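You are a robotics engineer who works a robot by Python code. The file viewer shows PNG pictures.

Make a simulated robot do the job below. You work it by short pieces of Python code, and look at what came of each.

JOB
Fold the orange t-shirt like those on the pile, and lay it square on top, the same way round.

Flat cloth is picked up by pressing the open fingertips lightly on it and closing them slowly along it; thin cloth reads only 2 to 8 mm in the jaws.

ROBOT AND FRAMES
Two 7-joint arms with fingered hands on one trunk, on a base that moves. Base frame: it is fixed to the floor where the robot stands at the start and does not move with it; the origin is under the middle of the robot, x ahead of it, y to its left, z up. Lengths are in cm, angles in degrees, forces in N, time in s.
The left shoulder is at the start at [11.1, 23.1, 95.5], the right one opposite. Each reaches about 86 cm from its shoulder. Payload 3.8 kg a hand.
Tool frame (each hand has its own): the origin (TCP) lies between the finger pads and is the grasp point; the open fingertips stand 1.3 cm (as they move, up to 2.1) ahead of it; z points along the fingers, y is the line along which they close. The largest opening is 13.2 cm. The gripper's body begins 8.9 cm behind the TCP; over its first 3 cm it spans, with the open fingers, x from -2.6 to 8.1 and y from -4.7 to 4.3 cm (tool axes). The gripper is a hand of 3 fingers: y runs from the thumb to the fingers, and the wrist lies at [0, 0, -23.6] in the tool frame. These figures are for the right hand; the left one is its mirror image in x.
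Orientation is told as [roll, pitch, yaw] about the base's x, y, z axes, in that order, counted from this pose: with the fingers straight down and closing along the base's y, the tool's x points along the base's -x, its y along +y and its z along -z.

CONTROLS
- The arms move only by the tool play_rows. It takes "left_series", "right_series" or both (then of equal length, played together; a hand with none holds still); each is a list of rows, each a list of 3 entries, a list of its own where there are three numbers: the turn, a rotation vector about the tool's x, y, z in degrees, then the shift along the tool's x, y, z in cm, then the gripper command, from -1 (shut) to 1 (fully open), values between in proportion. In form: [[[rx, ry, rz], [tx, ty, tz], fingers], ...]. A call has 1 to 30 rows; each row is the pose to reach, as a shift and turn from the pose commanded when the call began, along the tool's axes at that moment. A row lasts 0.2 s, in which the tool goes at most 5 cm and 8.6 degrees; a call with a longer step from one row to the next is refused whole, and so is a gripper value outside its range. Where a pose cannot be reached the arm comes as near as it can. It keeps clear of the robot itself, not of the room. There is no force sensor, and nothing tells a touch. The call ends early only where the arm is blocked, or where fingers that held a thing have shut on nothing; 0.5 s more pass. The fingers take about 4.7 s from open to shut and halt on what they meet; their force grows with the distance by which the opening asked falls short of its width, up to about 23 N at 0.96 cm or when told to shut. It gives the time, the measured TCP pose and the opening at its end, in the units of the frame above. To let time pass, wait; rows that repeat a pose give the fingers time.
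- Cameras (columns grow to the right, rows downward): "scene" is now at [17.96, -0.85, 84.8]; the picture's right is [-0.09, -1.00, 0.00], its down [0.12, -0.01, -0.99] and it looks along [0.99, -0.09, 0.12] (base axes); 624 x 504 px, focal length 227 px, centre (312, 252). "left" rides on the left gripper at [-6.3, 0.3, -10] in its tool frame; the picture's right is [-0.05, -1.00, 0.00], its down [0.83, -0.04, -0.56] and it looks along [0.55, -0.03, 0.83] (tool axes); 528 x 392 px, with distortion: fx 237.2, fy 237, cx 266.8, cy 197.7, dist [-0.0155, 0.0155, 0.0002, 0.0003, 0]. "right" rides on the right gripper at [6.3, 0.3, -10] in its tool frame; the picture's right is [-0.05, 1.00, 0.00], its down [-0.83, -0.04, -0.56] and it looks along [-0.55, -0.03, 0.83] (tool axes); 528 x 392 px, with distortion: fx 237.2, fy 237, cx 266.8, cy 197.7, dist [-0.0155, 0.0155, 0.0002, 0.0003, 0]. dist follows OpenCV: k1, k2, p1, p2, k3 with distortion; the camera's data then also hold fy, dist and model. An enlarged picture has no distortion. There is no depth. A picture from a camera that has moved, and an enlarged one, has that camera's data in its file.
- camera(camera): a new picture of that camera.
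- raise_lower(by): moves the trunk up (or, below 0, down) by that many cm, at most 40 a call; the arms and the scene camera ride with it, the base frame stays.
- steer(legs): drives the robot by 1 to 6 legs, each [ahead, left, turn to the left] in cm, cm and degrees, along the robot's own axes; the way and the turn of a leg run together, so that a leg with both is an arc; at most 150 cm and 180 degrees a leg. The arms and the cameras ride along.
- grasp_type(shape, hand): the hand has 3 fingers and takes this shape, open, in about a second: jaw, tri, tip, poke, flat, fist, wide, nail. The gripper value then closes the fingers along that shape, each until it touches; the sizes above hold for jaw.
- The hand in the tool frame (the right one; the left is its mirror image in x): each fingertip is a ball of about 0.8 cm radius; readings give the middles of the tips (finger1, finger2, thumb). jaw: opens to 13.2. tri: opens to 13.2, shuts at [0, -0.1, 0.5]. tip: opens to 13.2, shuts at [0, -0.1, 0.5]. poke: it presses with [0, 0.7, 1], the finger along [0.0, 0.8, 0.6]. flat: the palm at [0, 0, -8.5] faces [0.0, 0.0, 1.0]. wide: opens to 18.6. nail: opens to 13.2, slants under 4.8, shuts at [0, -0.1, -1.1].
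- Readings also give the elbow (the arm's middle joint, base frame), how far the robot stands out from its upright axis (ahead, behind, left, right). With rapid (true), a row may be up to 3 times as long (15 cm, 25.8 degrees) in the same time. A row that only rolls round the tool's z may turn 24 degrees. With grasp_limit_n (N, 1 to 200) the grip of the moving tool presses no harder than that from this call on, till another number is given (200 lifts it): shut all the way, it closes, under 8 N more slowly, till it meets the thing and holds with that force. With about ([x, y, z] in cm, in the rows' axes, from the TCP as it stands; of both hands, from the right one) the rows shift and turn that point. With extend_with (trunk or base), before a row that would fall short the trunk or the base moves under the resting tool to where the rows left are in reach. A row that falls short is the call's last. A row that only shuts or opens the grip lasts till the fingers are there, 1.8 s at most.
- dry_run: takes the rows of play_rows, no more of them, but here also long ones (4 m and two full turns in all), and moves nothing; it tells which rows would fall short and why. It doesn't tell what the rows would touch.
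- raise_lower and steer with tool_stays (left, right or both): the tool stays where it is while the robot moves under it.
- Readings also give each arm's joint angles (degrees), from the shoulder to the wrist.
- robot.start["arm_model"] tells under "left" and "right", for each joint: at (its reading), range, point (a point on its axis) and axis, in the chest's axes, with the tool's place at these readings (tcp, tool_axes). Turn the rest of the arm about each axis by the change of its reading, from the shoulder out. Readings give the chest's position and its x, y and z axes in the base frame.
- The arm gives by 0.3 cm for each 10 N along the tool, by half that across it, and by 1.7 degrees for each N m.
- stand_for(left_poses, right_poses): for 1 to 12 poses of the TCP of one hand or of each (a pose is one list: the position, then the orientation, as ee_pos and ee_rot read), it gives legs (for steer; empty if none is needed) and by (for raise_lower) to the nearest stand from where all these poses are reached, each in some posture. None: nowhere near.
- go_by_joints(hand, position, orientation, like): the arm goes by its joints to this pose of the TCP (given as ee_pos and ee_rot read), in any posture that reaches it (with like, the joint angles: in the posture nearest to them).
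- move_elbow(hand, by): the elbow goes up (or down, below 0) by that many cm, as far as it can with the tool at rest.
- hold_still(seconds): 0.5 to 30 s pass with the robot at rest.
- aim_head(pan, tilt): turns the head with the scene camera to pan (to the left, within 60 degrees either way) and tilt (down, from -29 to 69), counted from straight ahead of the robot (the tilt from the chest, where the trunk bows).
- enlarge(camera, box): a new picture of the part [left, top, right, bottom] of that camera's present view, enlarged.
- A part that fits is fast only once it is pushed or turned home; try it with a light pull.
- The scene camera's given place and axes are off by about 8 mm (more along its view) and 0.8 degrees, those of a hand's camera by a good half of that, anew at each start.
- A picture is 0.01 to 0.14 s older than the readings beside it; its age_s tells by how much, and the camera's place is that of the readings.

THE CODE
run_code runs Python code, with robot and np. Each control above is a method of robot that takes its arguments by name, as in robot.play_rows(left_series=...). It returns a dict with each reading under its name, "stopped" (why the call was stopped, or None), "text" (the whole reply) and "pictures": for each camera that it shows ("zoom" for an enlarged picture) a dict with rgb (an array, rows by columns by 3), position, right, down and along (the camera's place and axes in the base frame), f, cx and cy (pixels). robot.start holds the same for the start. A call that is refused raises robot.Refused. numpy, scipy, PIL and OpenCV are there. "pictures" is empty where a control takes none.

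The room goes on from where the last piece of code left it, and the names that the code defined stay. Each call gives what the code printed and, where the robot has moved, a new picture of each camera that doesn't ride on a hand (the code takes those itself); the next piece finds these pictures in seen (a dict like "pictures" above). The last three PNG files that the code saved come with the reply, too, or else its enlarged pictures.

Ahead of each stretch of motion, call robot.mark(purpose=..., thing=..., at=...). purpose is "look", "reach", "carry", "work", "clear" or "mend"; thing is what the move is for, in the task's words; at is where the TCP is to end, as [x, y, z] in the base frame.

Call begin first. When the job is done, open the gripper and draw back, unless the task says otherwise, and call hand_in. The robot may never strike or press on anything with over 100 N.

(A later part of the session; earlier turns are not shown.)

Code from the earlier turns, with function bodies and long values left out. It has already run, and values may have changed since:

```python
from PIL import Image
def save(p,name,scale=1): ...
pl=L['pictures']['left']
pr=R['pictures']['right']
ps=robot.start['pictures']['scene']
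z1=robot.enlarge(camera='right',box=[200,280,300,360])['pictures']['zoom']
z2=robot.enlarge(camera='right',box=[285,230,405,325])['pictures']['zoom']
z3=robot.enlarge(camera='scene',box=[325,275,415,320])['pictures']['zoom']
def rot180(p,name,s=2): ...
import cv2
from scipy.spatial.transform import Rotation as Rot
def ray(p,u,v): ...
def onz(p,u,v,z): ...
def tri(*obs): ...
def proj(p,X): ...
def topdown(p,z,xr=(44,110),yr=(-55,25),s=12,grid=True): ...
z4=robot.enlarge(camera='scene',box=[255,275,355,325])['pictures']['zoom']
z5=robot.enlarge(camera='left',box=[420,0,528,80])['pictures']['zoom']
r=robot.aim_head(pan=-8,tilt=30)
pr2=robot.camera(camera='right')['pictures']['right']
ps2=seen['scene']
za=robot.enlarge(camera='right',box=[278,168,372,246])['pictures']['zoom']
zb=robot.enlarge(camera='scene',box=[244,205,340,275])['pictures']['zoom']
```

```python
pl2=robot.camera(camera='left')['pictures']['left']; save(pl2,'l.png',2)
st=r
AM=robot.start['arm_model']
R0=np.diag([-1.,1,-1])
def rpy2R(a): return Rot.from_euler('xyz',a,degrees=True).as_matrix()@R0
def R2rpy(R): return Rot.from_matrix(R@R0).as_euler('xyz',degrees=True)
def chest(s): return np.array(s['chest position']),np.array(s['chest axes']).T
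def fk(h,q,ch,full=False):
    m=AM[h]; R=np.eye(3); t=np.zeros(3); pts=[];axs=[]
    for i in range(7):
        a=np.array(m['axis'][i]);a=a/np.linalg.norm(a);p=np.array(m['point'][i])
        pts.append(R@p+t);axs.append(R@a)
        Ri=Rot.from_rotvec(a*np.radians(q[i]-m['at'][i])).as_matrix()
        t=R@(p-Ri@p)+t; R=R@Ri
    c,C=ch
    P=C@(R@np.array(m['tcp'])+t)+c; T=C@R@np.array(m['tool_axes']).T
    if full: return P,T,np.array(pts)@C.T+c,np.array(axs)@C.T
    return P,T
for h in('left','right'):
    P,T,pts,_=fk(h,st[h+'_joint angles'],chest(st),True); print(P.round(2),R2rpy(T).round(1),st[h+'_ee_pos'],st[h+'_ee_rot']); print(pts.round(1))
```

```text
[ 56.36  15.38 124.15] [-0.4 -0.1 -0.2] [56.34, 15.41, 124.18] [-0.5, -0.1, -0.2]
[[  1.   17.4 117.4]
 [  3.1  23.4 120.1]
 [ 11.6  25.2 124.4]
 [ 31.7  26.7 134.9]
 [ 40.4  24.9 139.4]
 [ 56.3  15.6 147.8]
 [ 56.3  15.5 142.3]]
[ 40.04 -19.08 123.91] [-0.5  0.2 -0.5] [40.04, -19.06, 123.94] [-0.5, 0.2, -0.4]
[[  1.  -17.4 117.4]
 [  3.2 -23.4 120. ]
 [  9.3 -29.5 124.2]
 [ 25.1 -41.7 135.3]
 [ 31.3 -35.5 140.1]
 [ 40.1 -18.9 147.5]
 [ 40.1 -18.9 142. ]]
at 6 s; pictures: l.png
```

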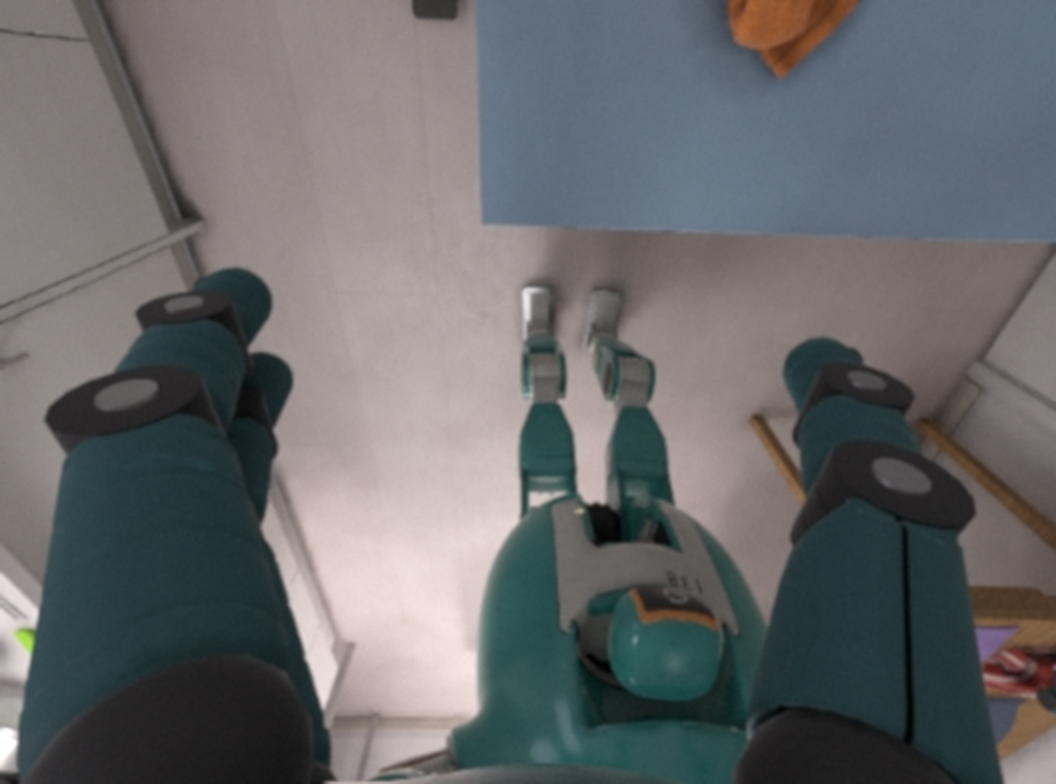

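```python
def ik(h,P,T,ch,q0,iters=150,bias=0.02):
    lo,hi=np.array(AM[h]['range']).T; mid=(lo+hi)/2; half=(hi-lo)/2
    q=np.array(q0,float)
    for it in range(iters):
        p,t,pts,ax=fk(h,q,ch,True)
        e=np.r_[P-p,25*Rot.from_matrix(T@t.T).as_rotvec()]
        J=np.r_[np.cross(ax,p-pts).T,25*ax.T]
        Ji=J.T@np.linalg.inv(J@J.T+4*np.eye(6))
        n=e/max(1,np.linalg.norm(e)/8)
        g=-((q-mid)/half)**5*(bias*10 if it<iters-20 else 0)
        N=np.eye(7)-np.linalg.pinv(J)@J
        q=np.clip(q+np.degrees(Ji@n+N@g),lo+1,hi-1)
    p,t,pts,ax=fk(h,q,ch,True)
    return q,np.linalg.norm(P-p),np.degrees(np.linalg.norm(Rot.from_matrix(T@t.T).as_rotvec())),pts
def ori(yaw,tilt=0,az=0):
    """closing yaw; fingers tilted by tilt toward azimuth az"""
    a=np.radians(az); axis=np.array([np.sin(a),-np.cos(a),0])
    return Rot.from_rotvec(axis*np.radians(tilt)).as_matrix()@rpy2R([0,0,yaw])
c0,C0=chest(st)
def test(h,P,T,base=(25,-2),q0=None):
    ch=(c0+np.array([base[0],base[1],0]),C0)
    q,e,a,pts=ik(h,np.array(P,float),T,ch,st[h+'_joint angles'] if q0 is None else q0)
    print(h,P,'err %.1f %.1f'%(e,a),q.round(0),'elbow',pts[3].round(0),'wrist',pts[5].round(0)); return q
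print(ori(0,30,0)[:,2])
q=test('right',[84,2.5,79],ori(108,20,18),q0=[90,40,-60,60,-60,60,40])
q=test('right',[84,2.5,79],ori(198,20,18),q0=[90,40,-60,60,-60,60,-40])
q=test('right',[80,-22,120],ori(90,45,20),q0=q)
q=test('right',[56,-22,78],ori(90,10,90),q0=q)
q=test('left',[66,-9.5,78],ori(49,20,-60),q0=[90,40,-60,60,-60,60,20])
q=test('left',[80,18,120],ori(-90,45,-20),q0=q)
q=test('left',[56,18,78],ori(-90,10,-90),q0=q)
```

```text
[ 0.5        0.        -0.8660254]
right [84, 2.5, 79] err 0.0 0.0 [  89.   16.  -93.   57. -104.   54.   50.] elbow [ 60. -22. 112.] wrist [ 76.   0. 101.]
right [84, 2.5, 79] err 0.0 0.0 [  89.   16.  -93.   57. -104.   54.  -40.] elbow [ 60. -22. 112.] wrist [ 76.  -0. 101.]
right [80, -22, 120] err 0.0 0.0 [105.  81. -68. 111. -94.  64.  60.] elbow [ 46. -50. 130.] wrist [ 64. -28. 137.]
right [56, -22, 78] err 0.0 0.0 [  57.   70.  -75.  128. -114.   63.   72.] elbow [ 46. -52. 111.] wrist [ 56. -26. 101.]
left [66, -9.5, 78] err 0.0 0.0 [  83.   27.  -92.   97. -118.   54.   55.] elbow [ 59.  25. 111.] wrist [ 62.  -2. 100.]
left [80, 18, 120] err 0.0 0.0 [ 107.   81.  -70.  111.  -94.   64. -119.] elbow [ 46.  46. 131.] wrist [ 64.  24. 137.]
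left [56, 18, 78] err 0.0 0.0 [  61.   71.  -81.  128. -113.   60. -106.] elbow [ 46.  48. 113.] wrist [ 56.  22. 101.]
at 6 s; pictures: none, as the robot has not moved
```

```python
robot.mark(purpose='reach',thing='orange t-shirt',at=[81,13,124])
r=robot.steer(legs=[[25,-2,0]]); print(r['stopped'])
r=robot.aim_head(pan=-4,tilt=42); print(r['text']); st=r
pl3=robot.camera(camera='left')['pictures']['left']; pr3=robot.camera(camera='right')['pictures']['right']
def zoomat(cam,X,w,p=None):
    if p is None: p=robot.camera(camera=cam)['pictures'][cam]
    uv,d=proj(p,X); u,v=uv[0]; hw=w/2*p['f']/d[0]; H,W=p['rgb'].shape[:2]; hh=hw*H/W
    hw=min(hw,W/2);hh=min(hh,H/2)
    u=np.clip(u,hw,W-hw); v=np.clip(v,hh,H-hh)
    return robot.enlarge(camera=cam,box=[int(u-hw),int(v-hh),int(u+hw),int(v+hh)])['pictures']['zoom']
zl=zoomat('left',[76,-4,79],36,pl3); zr=zoomat('right',[76,-4,79],36,pr3); zs=zoomat('scene',[76,-4,79],32)
save(zl,'zl.png',2); rot180(zr,'zr.png'); save(zs,'zs.png',2)
```

```text
None
time_s: 9.1
left_ee_pos: [81.59, 13.32, 124.22]
left_ee_rot: [-0.5, -0.2, -0.2]
left_finger_gap: 13.2
left_shape: jaw
left_fingertips: [[-1.22, 7.33, 0.47], [1.21, 7.42, 0.53], [0.01, -7.51, 0.44]]
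left_joint angles: [122.6, 38.3, -74.8, 38.8, -76.5, 114.0, -59.5]
left_elbow: [57.02, 24.69, 134.99]
right_ee_pos: [65.3, -21.13, 123.92]
right_ee_rot: [-0.5, 0.1, -0.4]
right_finger_gap: 13.2
right_shape: jaw
right_fingertips: [[1.24, 7.4, 0.5], [-1.16, 7.33, 0.42], [0.01, -7.54, 0.4]]
right_joint angles: [119.9, 67.1, -67.4, 95.0, -59.8, 112.0, 152.5]
right_elbow: [50.39, -43.7, 135.3]
trunk travel left (down, up): [-47.4, 0.8]
robot x, y, heading: [25.25, -2.48, -0.3]
stands out: [65.0, 28.0, 33.0, 48.0]
chest position: [24.24, -2.09, 117.73]
chest axes: [[0.987, 0.0, -0.1608], [0.0, 1.0, 0.0], [0.1608, 0.0, 0.987]]
head pan, tilt: [-3.9, 42.1]
at 9 s; pictures: scene, zl.png, zr.png, zs.png
```

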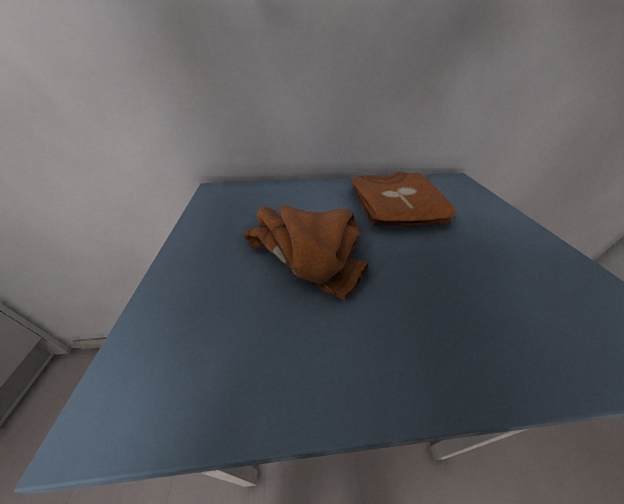

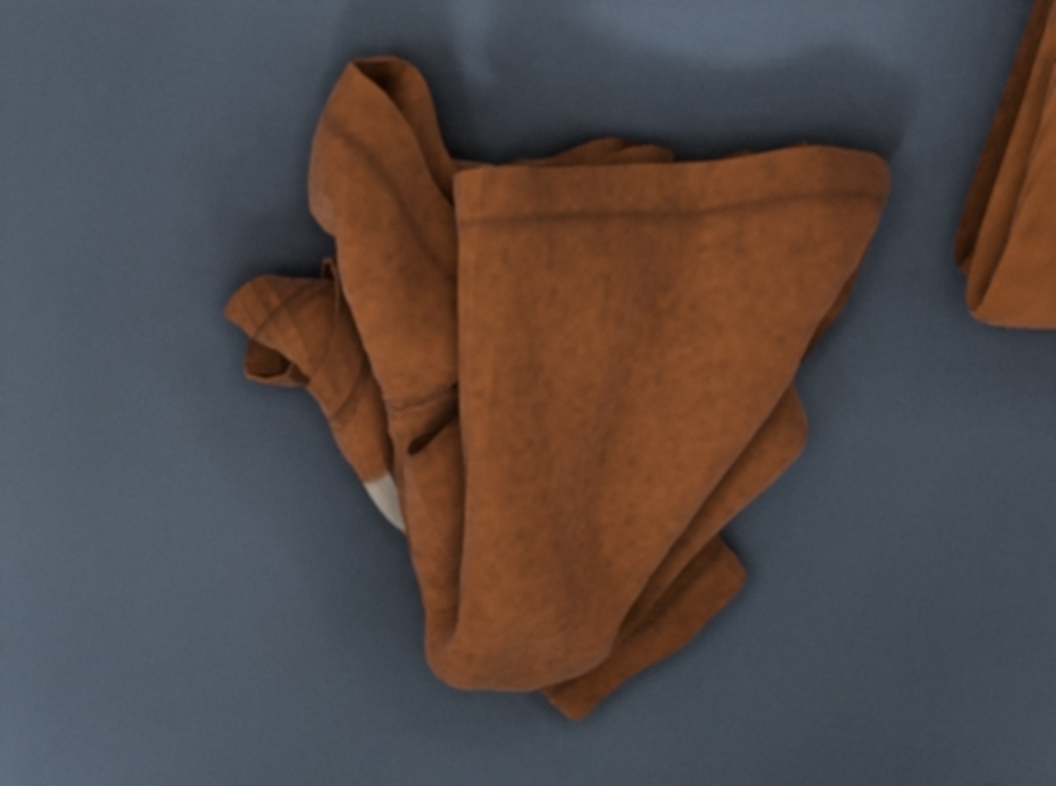

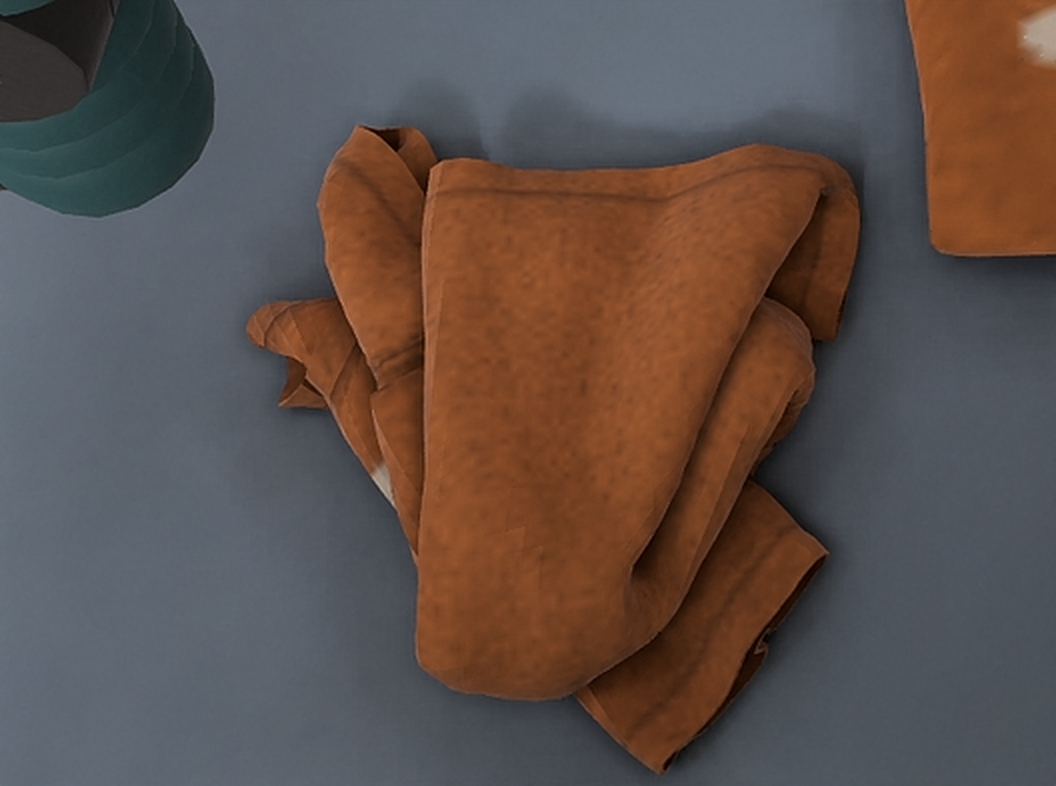

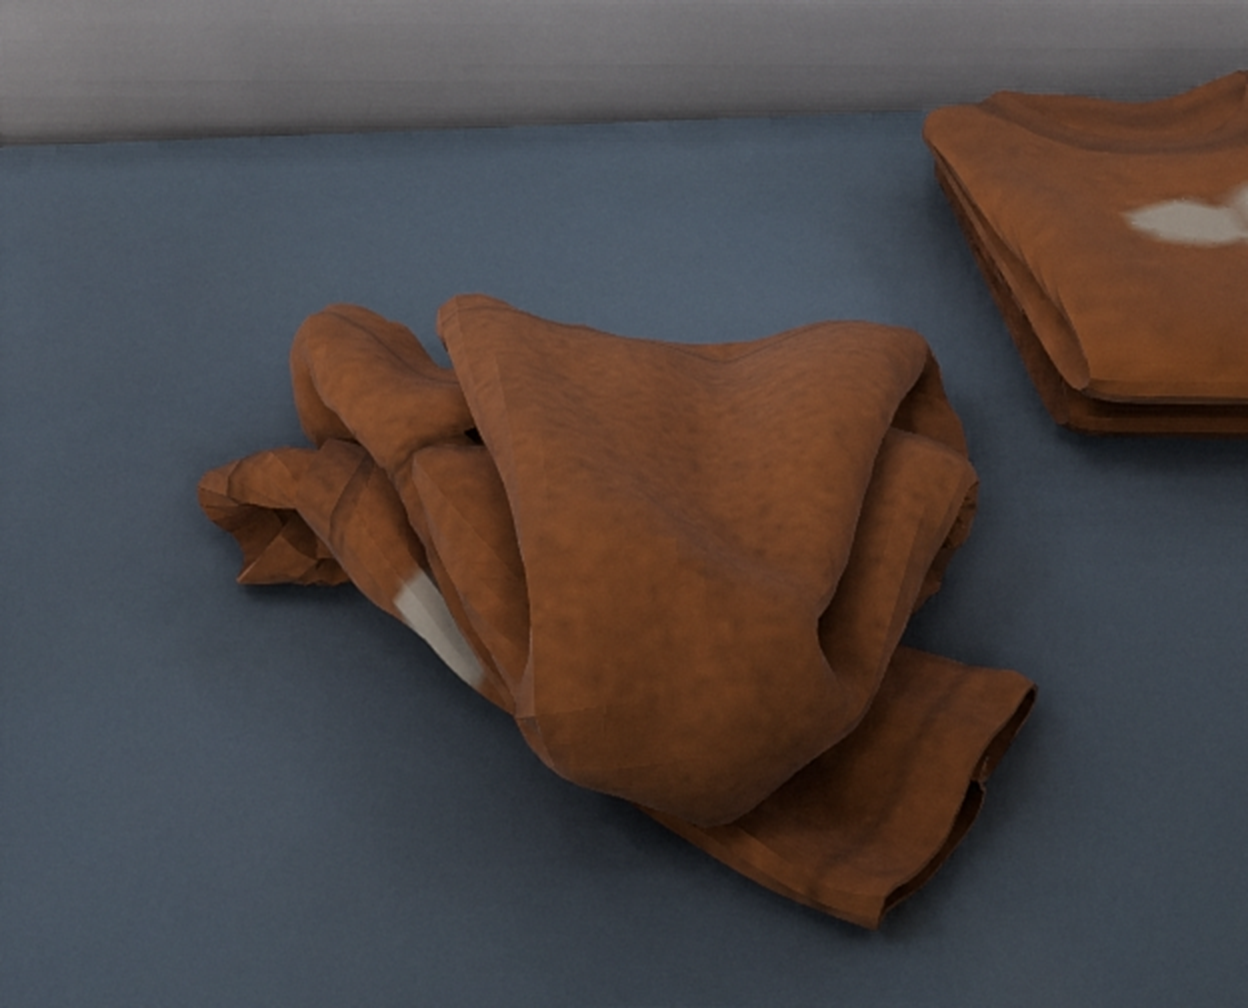

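```python
ps3=seen['scene']
def D(p,U,V,s=2): return (p,U/s-0.25*(s==2),V/s-0.25*(s==2))
def DR(p,U,V,s=2):
    H,W=p['rgb'].shape[:2]; return (p,W-1-(U/s-0.25),H-1-(V/s-0.25))
for p in (ps,ps2,ps3,z3,z4,zb,zs): p['cam']='scene'
for p in (pl,pl2,pl3,z5,zl): p['cam']='left'
for p in (pr,pr2,pr3,z1,z2,za,zr): p['cam']='right'
obs={
'Atip':[D(zl,352,62),DR(zr,358,126),DR(za,306,73)],
'H1':[D(zl,457,174),DR(zr,438,161),DR(za,412,90)],
'Bnear_bot':[D(zl,578,720),DR(zr,660,772),D(zs,878,927),D(zb,933,779),D(z4,930,699),DR(za,696,711),D(z2,389,65),(z5,320,208)],
'Bfar':[DR(zr,828,552),D(zs,1036,686),D(zb,1127,570),DR(za,880,508),D(z2,160,266)],
'collar_low':[D(zl,247,377),DR(zr,280,405),D(zs,238,582),D(zb,139,527),D(z4,104,622),DR(za,221,370),D(z2,912,392)],
'H2':[DR(zr,836,341),DR(za,882,313),D(z2,148,441)],
'white':[D(zl,366,483),D(zs,395,598),D(zb,347,496),DR(za,342,414),D(z4,322,535)],
'nl':[(ps,110,343),(pl,228,156),(ps2,144.5,333),(pl2,241.5,111.5),(pr2,876/2,216/2),(ps3,15,492)],
'nr':[(ps,617,324),(pr,66,179),(ps2,538,284),(pr2,267/2,261/2)],
'fr':[(pr,167,345.5),(ps2,400,202),(pr2,379/2,555/2),(ps3,464,173.5)],
'fl':[(ps,226,301),(ps2,214,211.5),(pr2,777/2,535/2),(ps3,201,183.5)],
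}
for k,o in obs.items(): print(k,tri(*o))
from scipy.optimize import least_squares
CAL={c:np.zeros(6) for c in('scene','left','right')}
def cal(p,x=None):
    x=CAL[p['cam']] if x is None else x
    M=np.array([p['right'],p['down'],p['along']]).T
    q=dict(p); M2=M@Rot.from_rotvec(np.radians(x[:3])).as_matrix()
    q['right'],q['down'],q['along']=M2.T; q['position']=np.array(p['position'])+M@x[3:]; return q
keys=list(obs)
def res(x):
    cs={'scene':x[0:6],'left':x[6:12],'right':x[12:18]}; out=[]
    for i,k in enumerate(keys):
        X=x[19+3*i:22+3*i]
        for p,u,v in obs[k]:
            o,d=ray(cal(p,cs[p['cam']]),u,v); e=(X-o)-d*((X-o)@d)
            out+=list(e/(0.2+0.6*np.linalg.norm(X-o)/p['f']))
        if k in('nl','nr','fr','fl'): out.append((X[2]-x[18])/0.1)
    out+=list(x[0:3]/0.6)+list(x[3:6]/0.6)+list(x[6:9]/0.35)+list(x[9:12]/0.4)+list(x[12:15]/0.35)+list(x[15:18]/0.4)
    return np.array(out)
x0=np.r_[np.zeros(18),77.2,np.concatenate([tri(*obs[k])[0] for k in keys])]
sol=least_squares(res,x0,loss='soft_l1'); x=sol.x
print(x[:18].reshape(3,6).round(2),'table',x[18].round(2),'rms',np.sqrt((sol.fun**2).mean()))
CAL={'scene':x[0:6],'left':x[6:12],'right':x[12:18]}
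for k in keys: print(k,tri(*[(cal(p),u,v) for p,u,v in obs[k]]))
```

```text
Atip (array([85.89,  3.24, 79.71]), [0.7, 0.1, 0.6])
H1 (array([83.39, -0.45, 81.31]), [1.05, 0.28, 0.79])
Bnear_bot (array([64.  , -8.99, 77.77]), [0.38, 0.34, 0.64, 0.73, 0.57, 0.83, 0.69, 0.55])
Bfar (array([ 70.86, -14.04,  77.36]), [0.51, 0.48, 0.69, 0.59, 0.57])
collar_low (array([76.35,  5.57, 77.36]), [0.56, 0.56, 0.78, 0.75, 0.55, 0.98, 0.94])
H2 (array([ 77.21, -14.62,  78.28]), [0.06, 0.18, 0.13])
white (array([73.07,  1.36, 79.24]), [0.26, 0.47, 0.47, 1.18, 0.39])
nl (array([48.15, 20.52, 77.04]), [0.3, 0.31, 0.32, 0.42, 1.18, 0.76])
nr (array([ 50.06, -51.76,  77.44]), [0.5, 0.11, 0.74, 0.66])
fr (array([109.11, -53.26,  74.94]), [0.74, 1.19, 0.69, 0.24])
fl (array([104.36,  22.45,  76.48]), [0.74, 0.64, 1.56, 0.52])
[[ 0.32  0.38  0.31  0.08 -0.3  -0.1 ]
 [-0.31  0.06 -0.09  0.08 -0.01  0.29]
 [ 0.07  0.85 -0.12  0.15 -0.41 -0.17]] table 77.81 rms 0.4080933676568174
Atip (array([85.09,  3.92, 80.37]), [0.07, 0.12, 0.06])
H1 (array([82.67,  0.24, 81.87]), [0.33, 0.07, 0.26])
Bnear_bot (array([63.49, -8.69, 78.44]), [0.15, 0.17, 0.06, 0.1, 0.2, 0.03, 0.15, 0.23])
Bfar (array([ 69.57, -13.5 ,  78.76]), [0.06, 0.12, 0.07, 0.16, 0.05])
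collar_low (array([75.54,  5.63, 78.27]), [0.04, 0.07, 0.07, 0.06, 0.05, 0.03, 0.22])
H2 (array([ 76.71, -13.55,  78.23]), [0.05, 0.07, 0.05])
white (array([72.58,  1.29, 80.02]), [0.08, 0.05, 0.04, 0.08, 0.09])
nl (array([48.03, 20.34, 77.74]), [0.18, 0.14, 0.12, 0.29, 0.1, 0.2])
nr (array([ 49.3 , -50.51,  78.04]), [0.35, 0.53, 0.14, 0.29])
fr (array([104.43, -50.3 ,  77.31]), [0.2, 0.17, 0.1, 0.15])
fl (array([102.08,  21.48,  78.08]), [0.28, 0.09, 0.05, 0.29])
at 9 s; pictures: none, as the robot has not moved
```

```python
ZT=77.8
Image.fromarray(topdown(cal(zl),80.5,xr=(60,92),yr=(-20,12),s=30)).save('t1.png')
Image.fromarray(topdown(cal(zr),79,xr=(60,92),yr=(-20,12),s=30)).save('t2.png')
zl2=zoomat('left',[82,2,80],15,pl3); zl2['cam']='left'; save(zl2,'zl.png',2)
```

```text
at 9 s; pictures: t1.png, t2.png, zl.png
```

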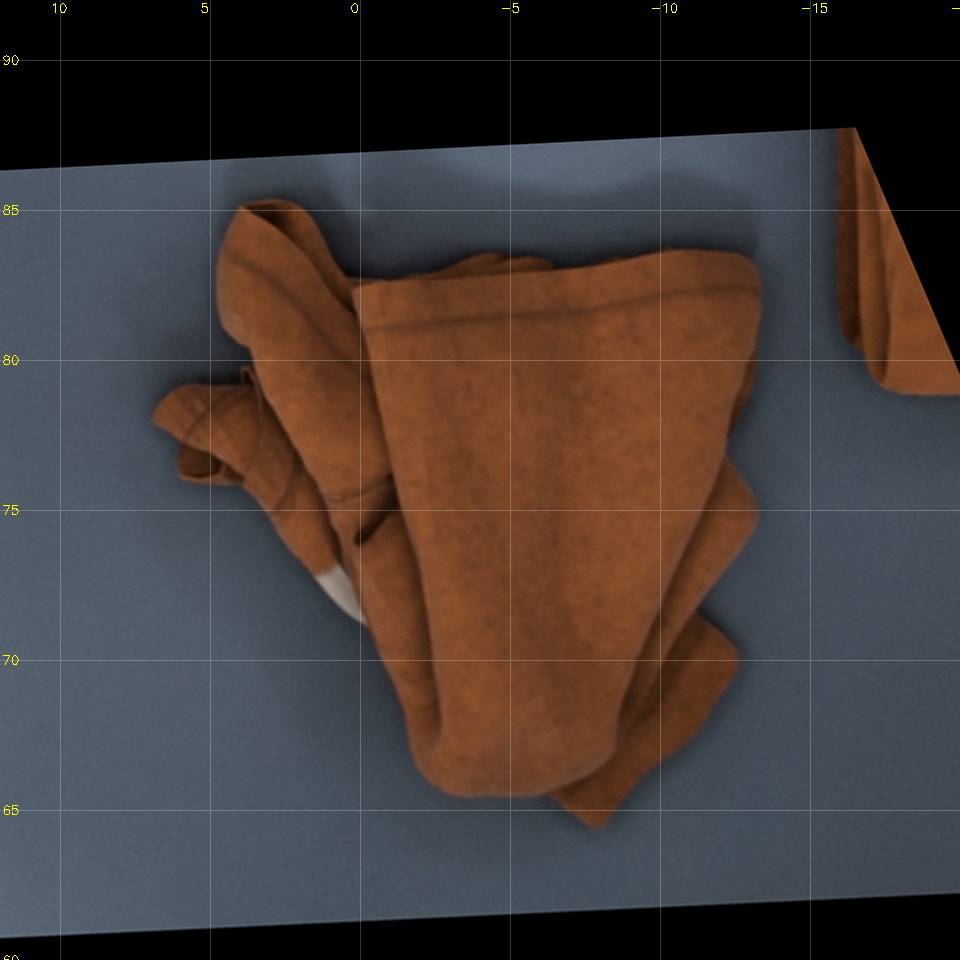

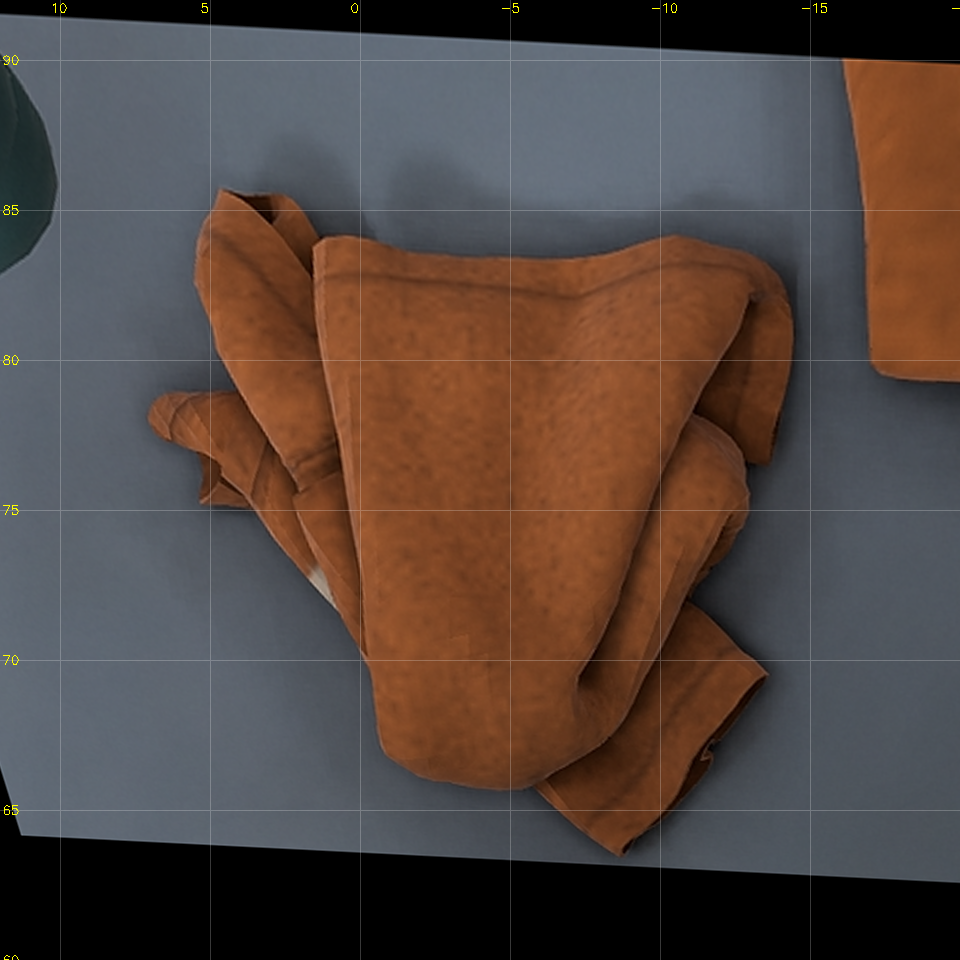

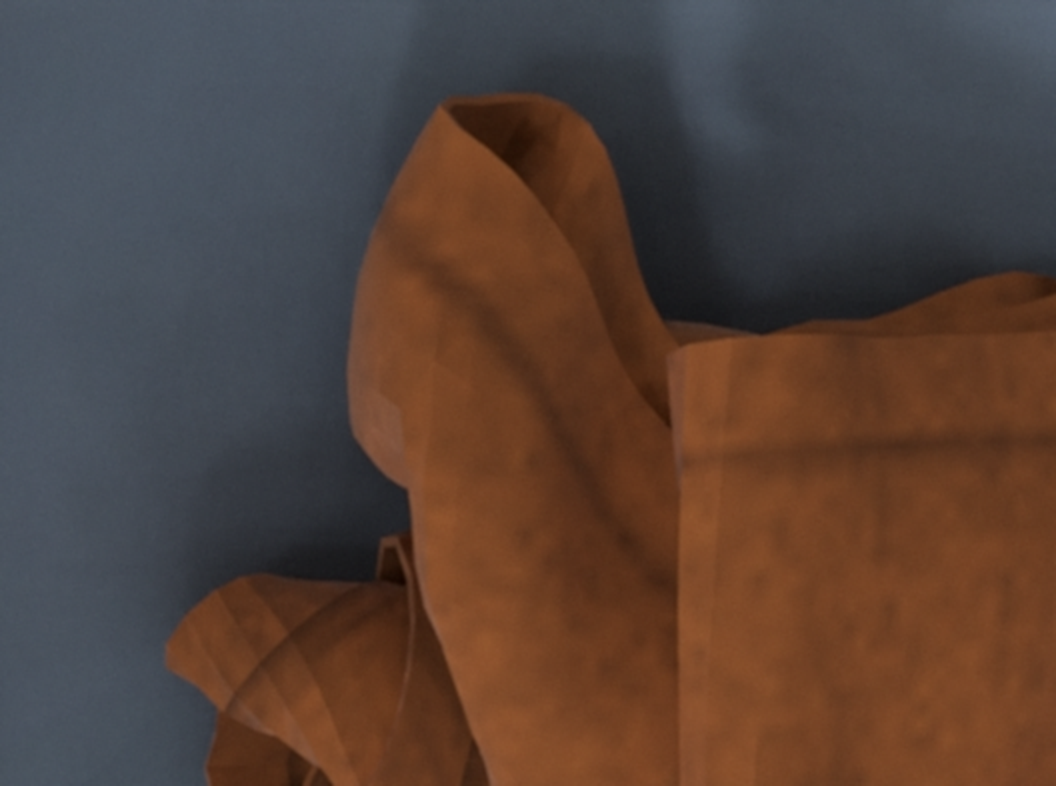

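```python
from scipy.interpolate import PchipInterpolator, CubicSpline
from scipy.spatial.transform import RotationSpline
CMD={}; GAP={'left':13.2,'right':13.2}
def sync(s,hs=('left','right')):
    for h in hs: CMD[h]=(np.array(s[h+'_ee_pos'],float),rpy2R(s[h+'_ee_rot']))
sync(st)
def ease(t,a=0.22):
    t=np.asarray(t,float); v=1/(1-a)
    return np.where(t<a,v*t*t/(2*a),np.where(t>1-a,1-v*(1-t)**2/(2*a),v*(t-a/2)))
def gen(h,wps,n,ts=None,start=None,a=0.22):
    """wps: (P,R,gap); None keeps the last"""
    P0,Rr=CMD[h] if start is None else start[:2]; g0=GAP[h] if start is None else start[2]
    Ps=[P0];Rs=[Rr];Gs=[g0]
    for P,R,g in wps:
        Ps.append(Ps[-1] if P is None else np.array(P,float)); Rs.append(Rs[-1] if R is None else R); Gs.append(Gs[-1] if g is None else g)
    if ts is None:
        d=[max(np.linalg.norm(Ps[i+1]-Ps[i])/4,np.degrees(Rot.from_matrix(Rs[i].T@Rs[i+1]).magnitude())/8,0.2) for i in range(len(wps))]
        ts=np.cumsum(d)/sum(d)
    ts=np.r_[0,ts]; s=ease(np.arange(1,n+1)/n,a); s=np.clip(s,0,1)
    P=PchipInterpolator(ts,np.array(Ps))(s); R=RotationSpline(ts,Rot.from_matrix(np.array(Rs)))(s).as_matrix(); G=np.interp(s,ts,Gs)
    return [(P[i],R[i],G[i]) for i in range(n)]
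def torows(h,poses):
    P0,Rr=CMD[h]
    return [[Rot.from_matrix(Rr.T@R).as_rotvec(degrees=True).round(3).tolist(),(Rr.T@(P-P0)).round(3).tolist(),float(np.clip(g/6.6-1,-1,1))] for P,R,g in poses]
def steps(h,poses):
    a=[CMD[h]]+[p[:2] for p in poses]
    return round(max(np.linalg.norm(a[i+1][0]-a[i][0]) for i in range(len(poses))),2),round(max(np.degrees(Rot.from_matrix(a[i][1].T@a[i+1][1]).magnitude()) for i in range(len(poses))),2)
def report(s):
    print('t',s['time_s'],'stopped',s['stopped'])
    for h in('left','right'):
        print(h,s[h+'_ee_pos'],'cmd',CMD[h][0].round(2),'rot',s[h+'_ee_rot'],'gap',s[h+'_finger_gap'],'q',s[h+'_joint angles'],'elb',s[h+'_elbow'],'tips',s[h+'_fingertips'])
def play(left=None,right=None,dry=False,**kw):
    global st
    a={}
    for h,p in(('left',left),('right',right)):
        if p is not None: a[h+'_series']=torows(h,p)
    if dry:
        print({h:steps(h,p) for h,p in(('left',left),('right',right)) if p is not None})
        r=robot.dry_run(**a); print(r['text']); return r
    r=robot.play_rows(**a,**kw); st=r
    for h,p in(('left',left),('right',right)):
        if p is not None:
            CMD[h]=(p[-1][0].copy(),p[-1][1].copy()); GAP[h]=p[-1][2]
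    report(r)
    if r['stopped']: print(r['text'][:600])
    return r
def snap(c):
    p=robot.camera(camera=c)['pictures'][c]; p['cam']=c; return p
def zoom(c,X,w):
    p=zoomat(c,X,w); p['cam']=c; return p
def ztip(g): return 1.3-0.8*((g-6.6)/6.6)**2
Lp=gen('left',[([70,0,101],ori(35,8,0),6.0),([65.3,-8.5,84],ori(52),4.6)],28)
Rp=gen('right',[([70,-27,118],ori(70,15,45),10),([76,-26,111],ori(135,25,45),7),([80,-20,104],ori(195,28,55),5.5)],28,a=0.08)
play(Lp,Rp,dry=True)
```

```text
{'left': (np.float64(2.25), np.float64(2.97)), 'right': (np.float64(1.45), np.float64(7.67))}
right hand would fall short: row 25, 26, 27, 28 (row 25: joint 3, 7 at its end (1 is at the shoulder); short by 0.4 cm and 102.0 degrees; another posture of the arm reaches the last pose; with extend_with the robot looks for a place from which the rows are in reach)
left fingertips at the last pose, as now bent (base frame): [[60.2, -3.0, 83.6], [58.7, -4.9, 83.6], [71.2, -13.1, 83.7]]
right fingertips at the last pose, as now bent (base frame): [[83.4, -26.3, 101.8], [81.2, -26.7, 100.9], [77.8, -13.0, 106.0]]
at 9 s; pictures: scene
```

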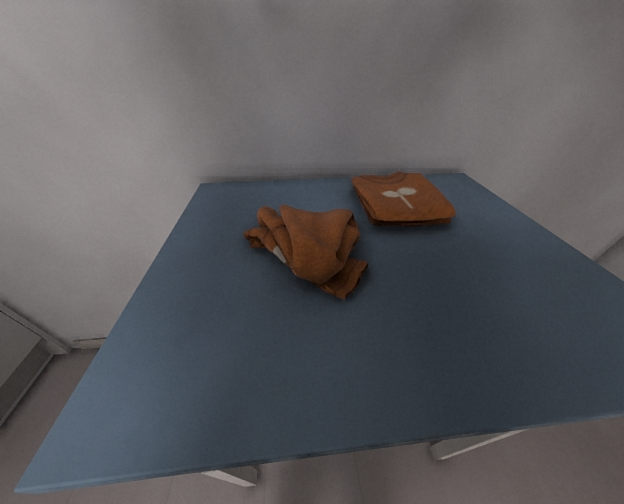

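```python
def torows(h,poses):
    P0,Rr=CMD[h]; out=[]; last=np.zeros(3)
    for P,R,g in poses:
        v=Rot.from_matrix(Rr.T@R).as_rotvec(degrees=True); a=np.linalg.norm(v)
        if a>1e-6:
            w=v*(a-360)/a
            if np.linalg.norm(w-last)<np.linalg.norm(v-last): v=w
        last=v
        out.append([v.round(3).tolist(),(Rr.T@(P-P0)).round(3).tolist(),float(np.clip(g/6.6-1,-1,1))])
    return out
print([r_[0] for r_ in torows('right',Rp)][-7:])
r=play(Lp,Rp,dry=True)
```

```text
[[18.886, -32.964, -153.48], [21.395, -33.732, -160.757], [23.992, -34.401, -168.022], [26.71, -34.991, -175.267], [29.546, -35.518, -182.387], [31.576, -35.856, -187.192], [32.274, -35.967, -188.788]]
{'left': (np.float64(2.25), np.float64(2.97)), 'right': (np.float64(1.45), np.float64(7.67))}
every row is in reach
left fingertips at the last pose, as now bent (base frame): [[60.2, -3.0, 83.6], [58.7, -4.9, 83.6], [71.2, -13.1, 83.7]]
right fingertips at the last pose, as now bent (base frame): [[83.4, -26.3, 101.8], [81.2, -26.7, 100.9], [77.8, -13.0, 106.0]]
at 9 s; pictures: scene
```

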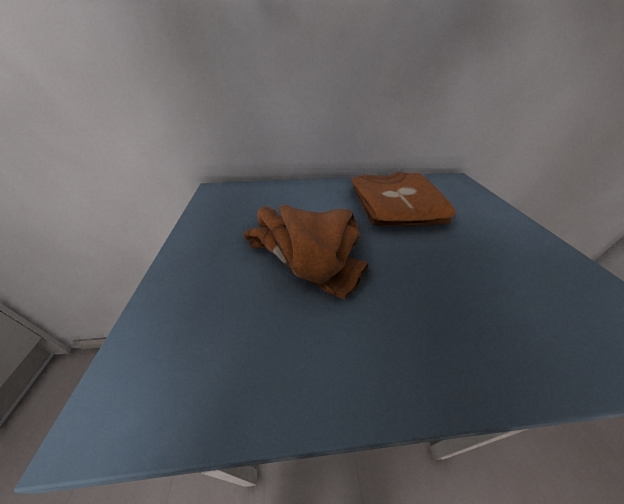

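```python
robot.mark(purpose='reach',thing='orange t-shirt, near sleeve',at=[65.3,-8.5,84])
r=play(Lp,Rp)
pl4=snap('left'); pr4=snap('right'); zs4=zoom('scene',[66,-8,81],24)
save(pl4,'l.png',2); save(pr4,'r.png',2); save(zs4,'zs.png',2)
```

```text
t 15.0 stopped None
left [65.33, -8.47, 84.04] cmd [65.3 -8.5 84. ] rot [0.0, -0.3, 51.9] gap 4.71 q [100.2, 20.4, -95.6, 87.9, -87.9, 67.7, 49.0] elb [60.88, 18.81, 118.92] tips [[-1.18, 3.24, 0.49], [1.21, 3.19, 0.47], [0.08, -3.21, 0.39]]
right [79.99, -19.91, 103.98] cmd [ 80. -20. 104.] rot [-18.9, 20.9, -168.4] gap 5.55 q [86.8, 69.6, -64.5, 96.7, -79.2, 66.7, -59.1] elb [51.32, -48.58, 122.3] tips [[1.2, 3.66, 0.59], [-1.17, 3.65, 0.6], [0.04, -3.75, 0.46]]
at 15 s; pictures: scene, l.png, r.png, zs.png
```

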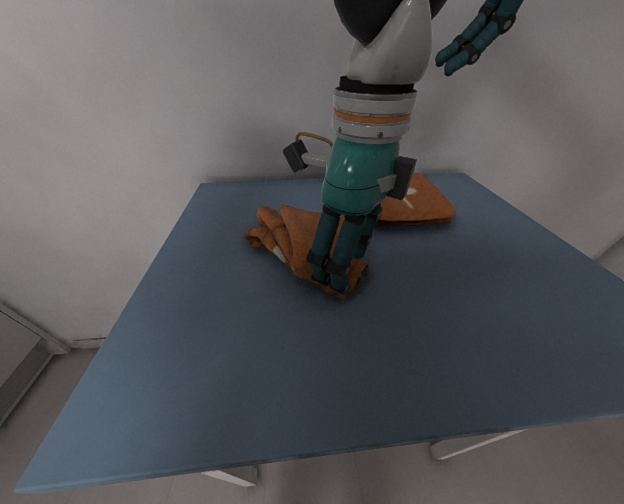

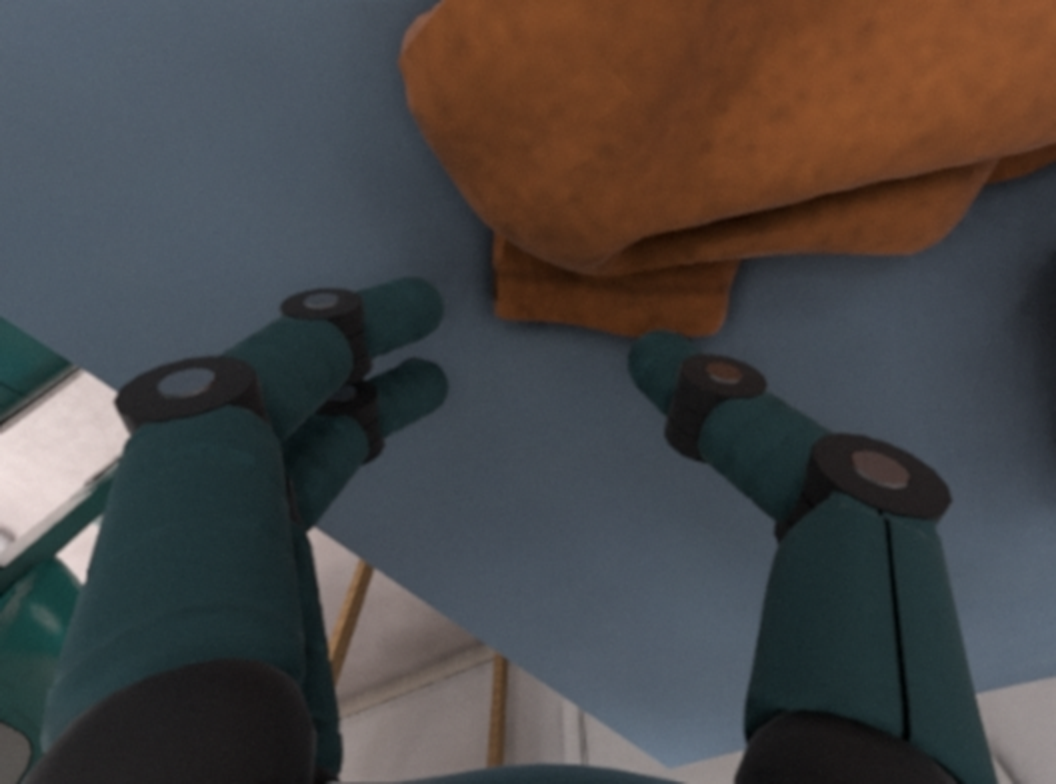

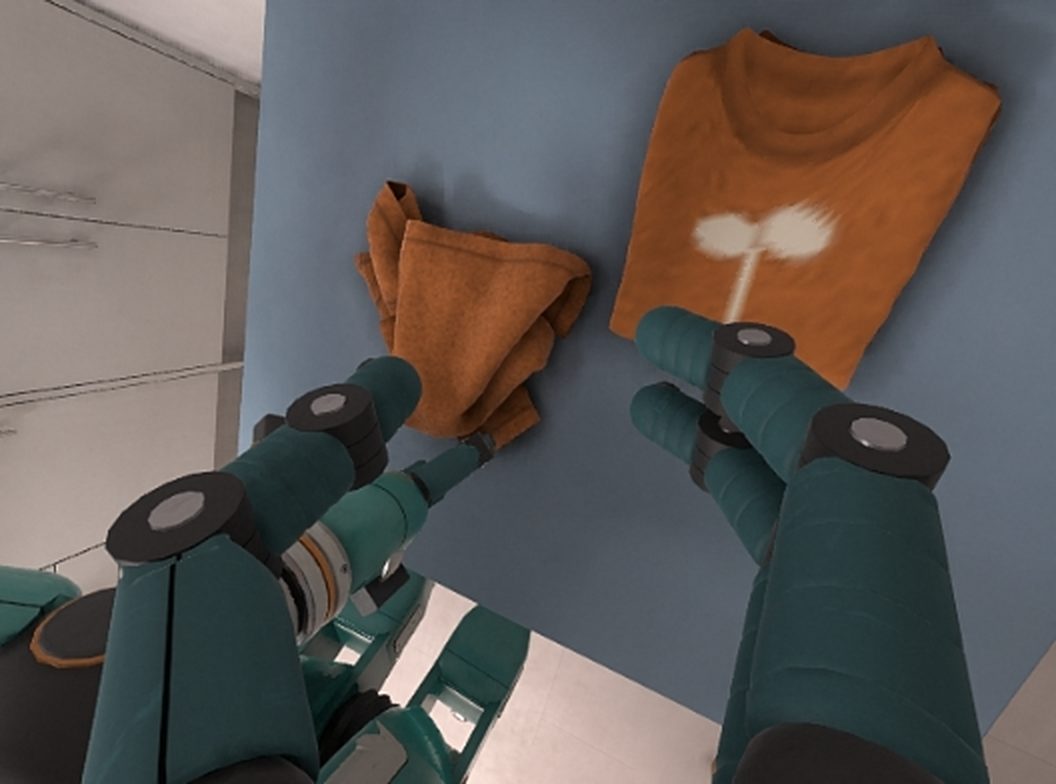

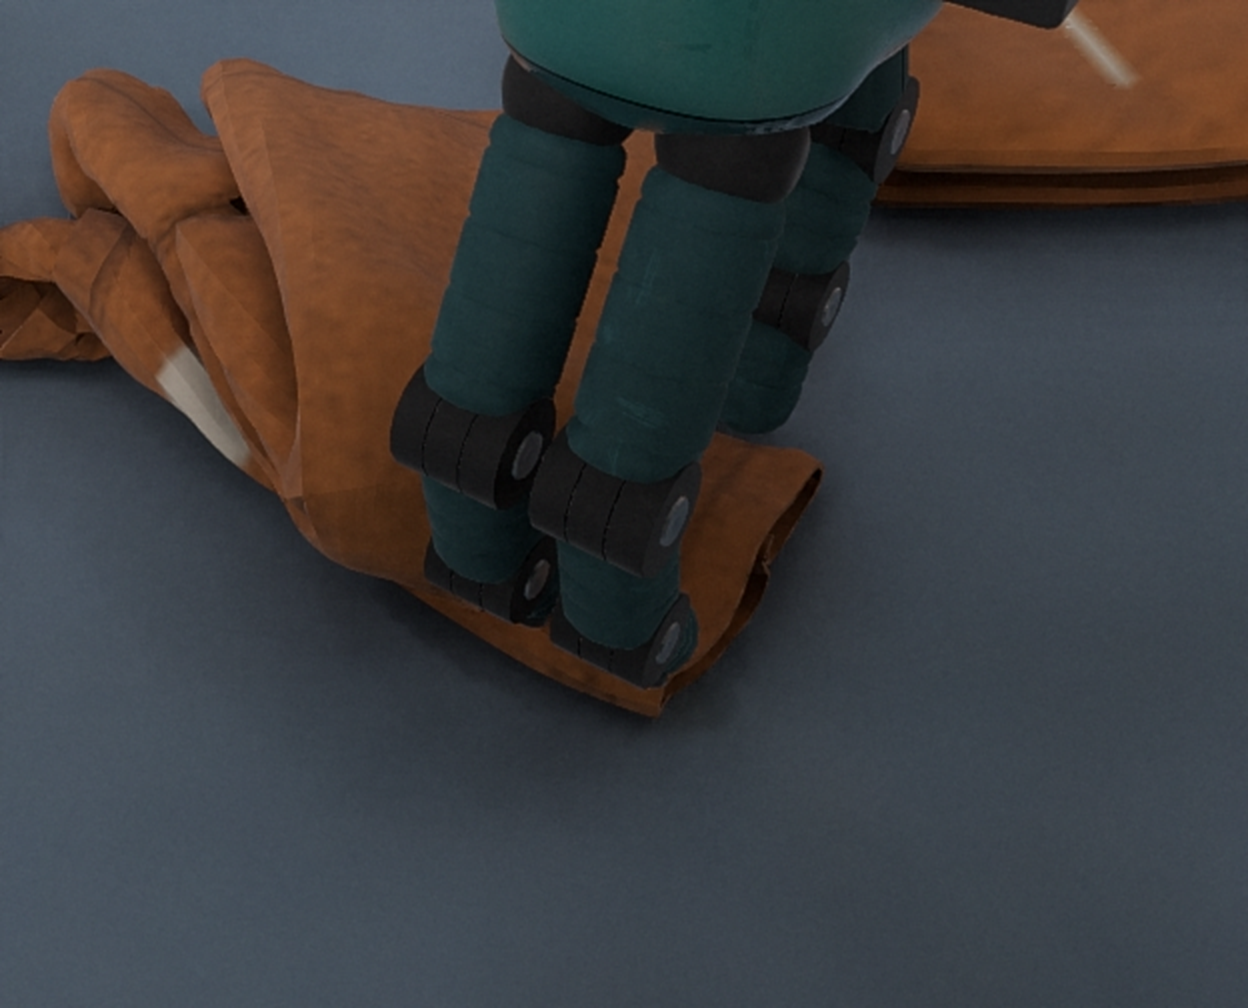

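```python
def tipsw(h,s=None):
    s=st if s is None else s
    return np.array(s[h+'_ee_pos'])+np.array(s[h+'_fingertips'])@rpy2R(s[h+'_ee_rot']).T
def over(p,pts,name,s=2,col=(255,255,0)):
    im=np.ascontiguousarray(cv2.resize(np.asarray(p['rgb']).astype(np.uint8),None,fx=s,fy=s,interpolation=cv2.INTER_CUBIC))
    uv,_=proj(cal(p),pts)
    for u,v in uv: cv2.circle(im,(int((u+.5)*s),int((v+.5)*s)),5,col,2)
    Image.fromarray(im).save(name)
T=tipsw('left'); Tg=T.copy(); Tg[:,2]=ZT+0.3
over(pl4,np.r_[T,Tg,[[63.49,-8.69,78.44],[69.57,-13.5,78.76]]],'l.png')
zp=zoom('right',[90,-25,81],32); save(zp,'zp.png',2)
zps=zoom('scene',[88,-25,81],26); save(zps,'zps.png',2)
print(tri((cal(pl4),248,159),*[(cal(p),u,v) for p,u,v in obs['Bnear_bot']]))
```

```text
(array([63.55, -8.68, 78.38]), [0.25, 0.17, 0.16, 0.03, 0.09, 0.15, 0.04, 0.15, 0.29])
at 15 s; pictures: l.png, zp.png, zps.png
```

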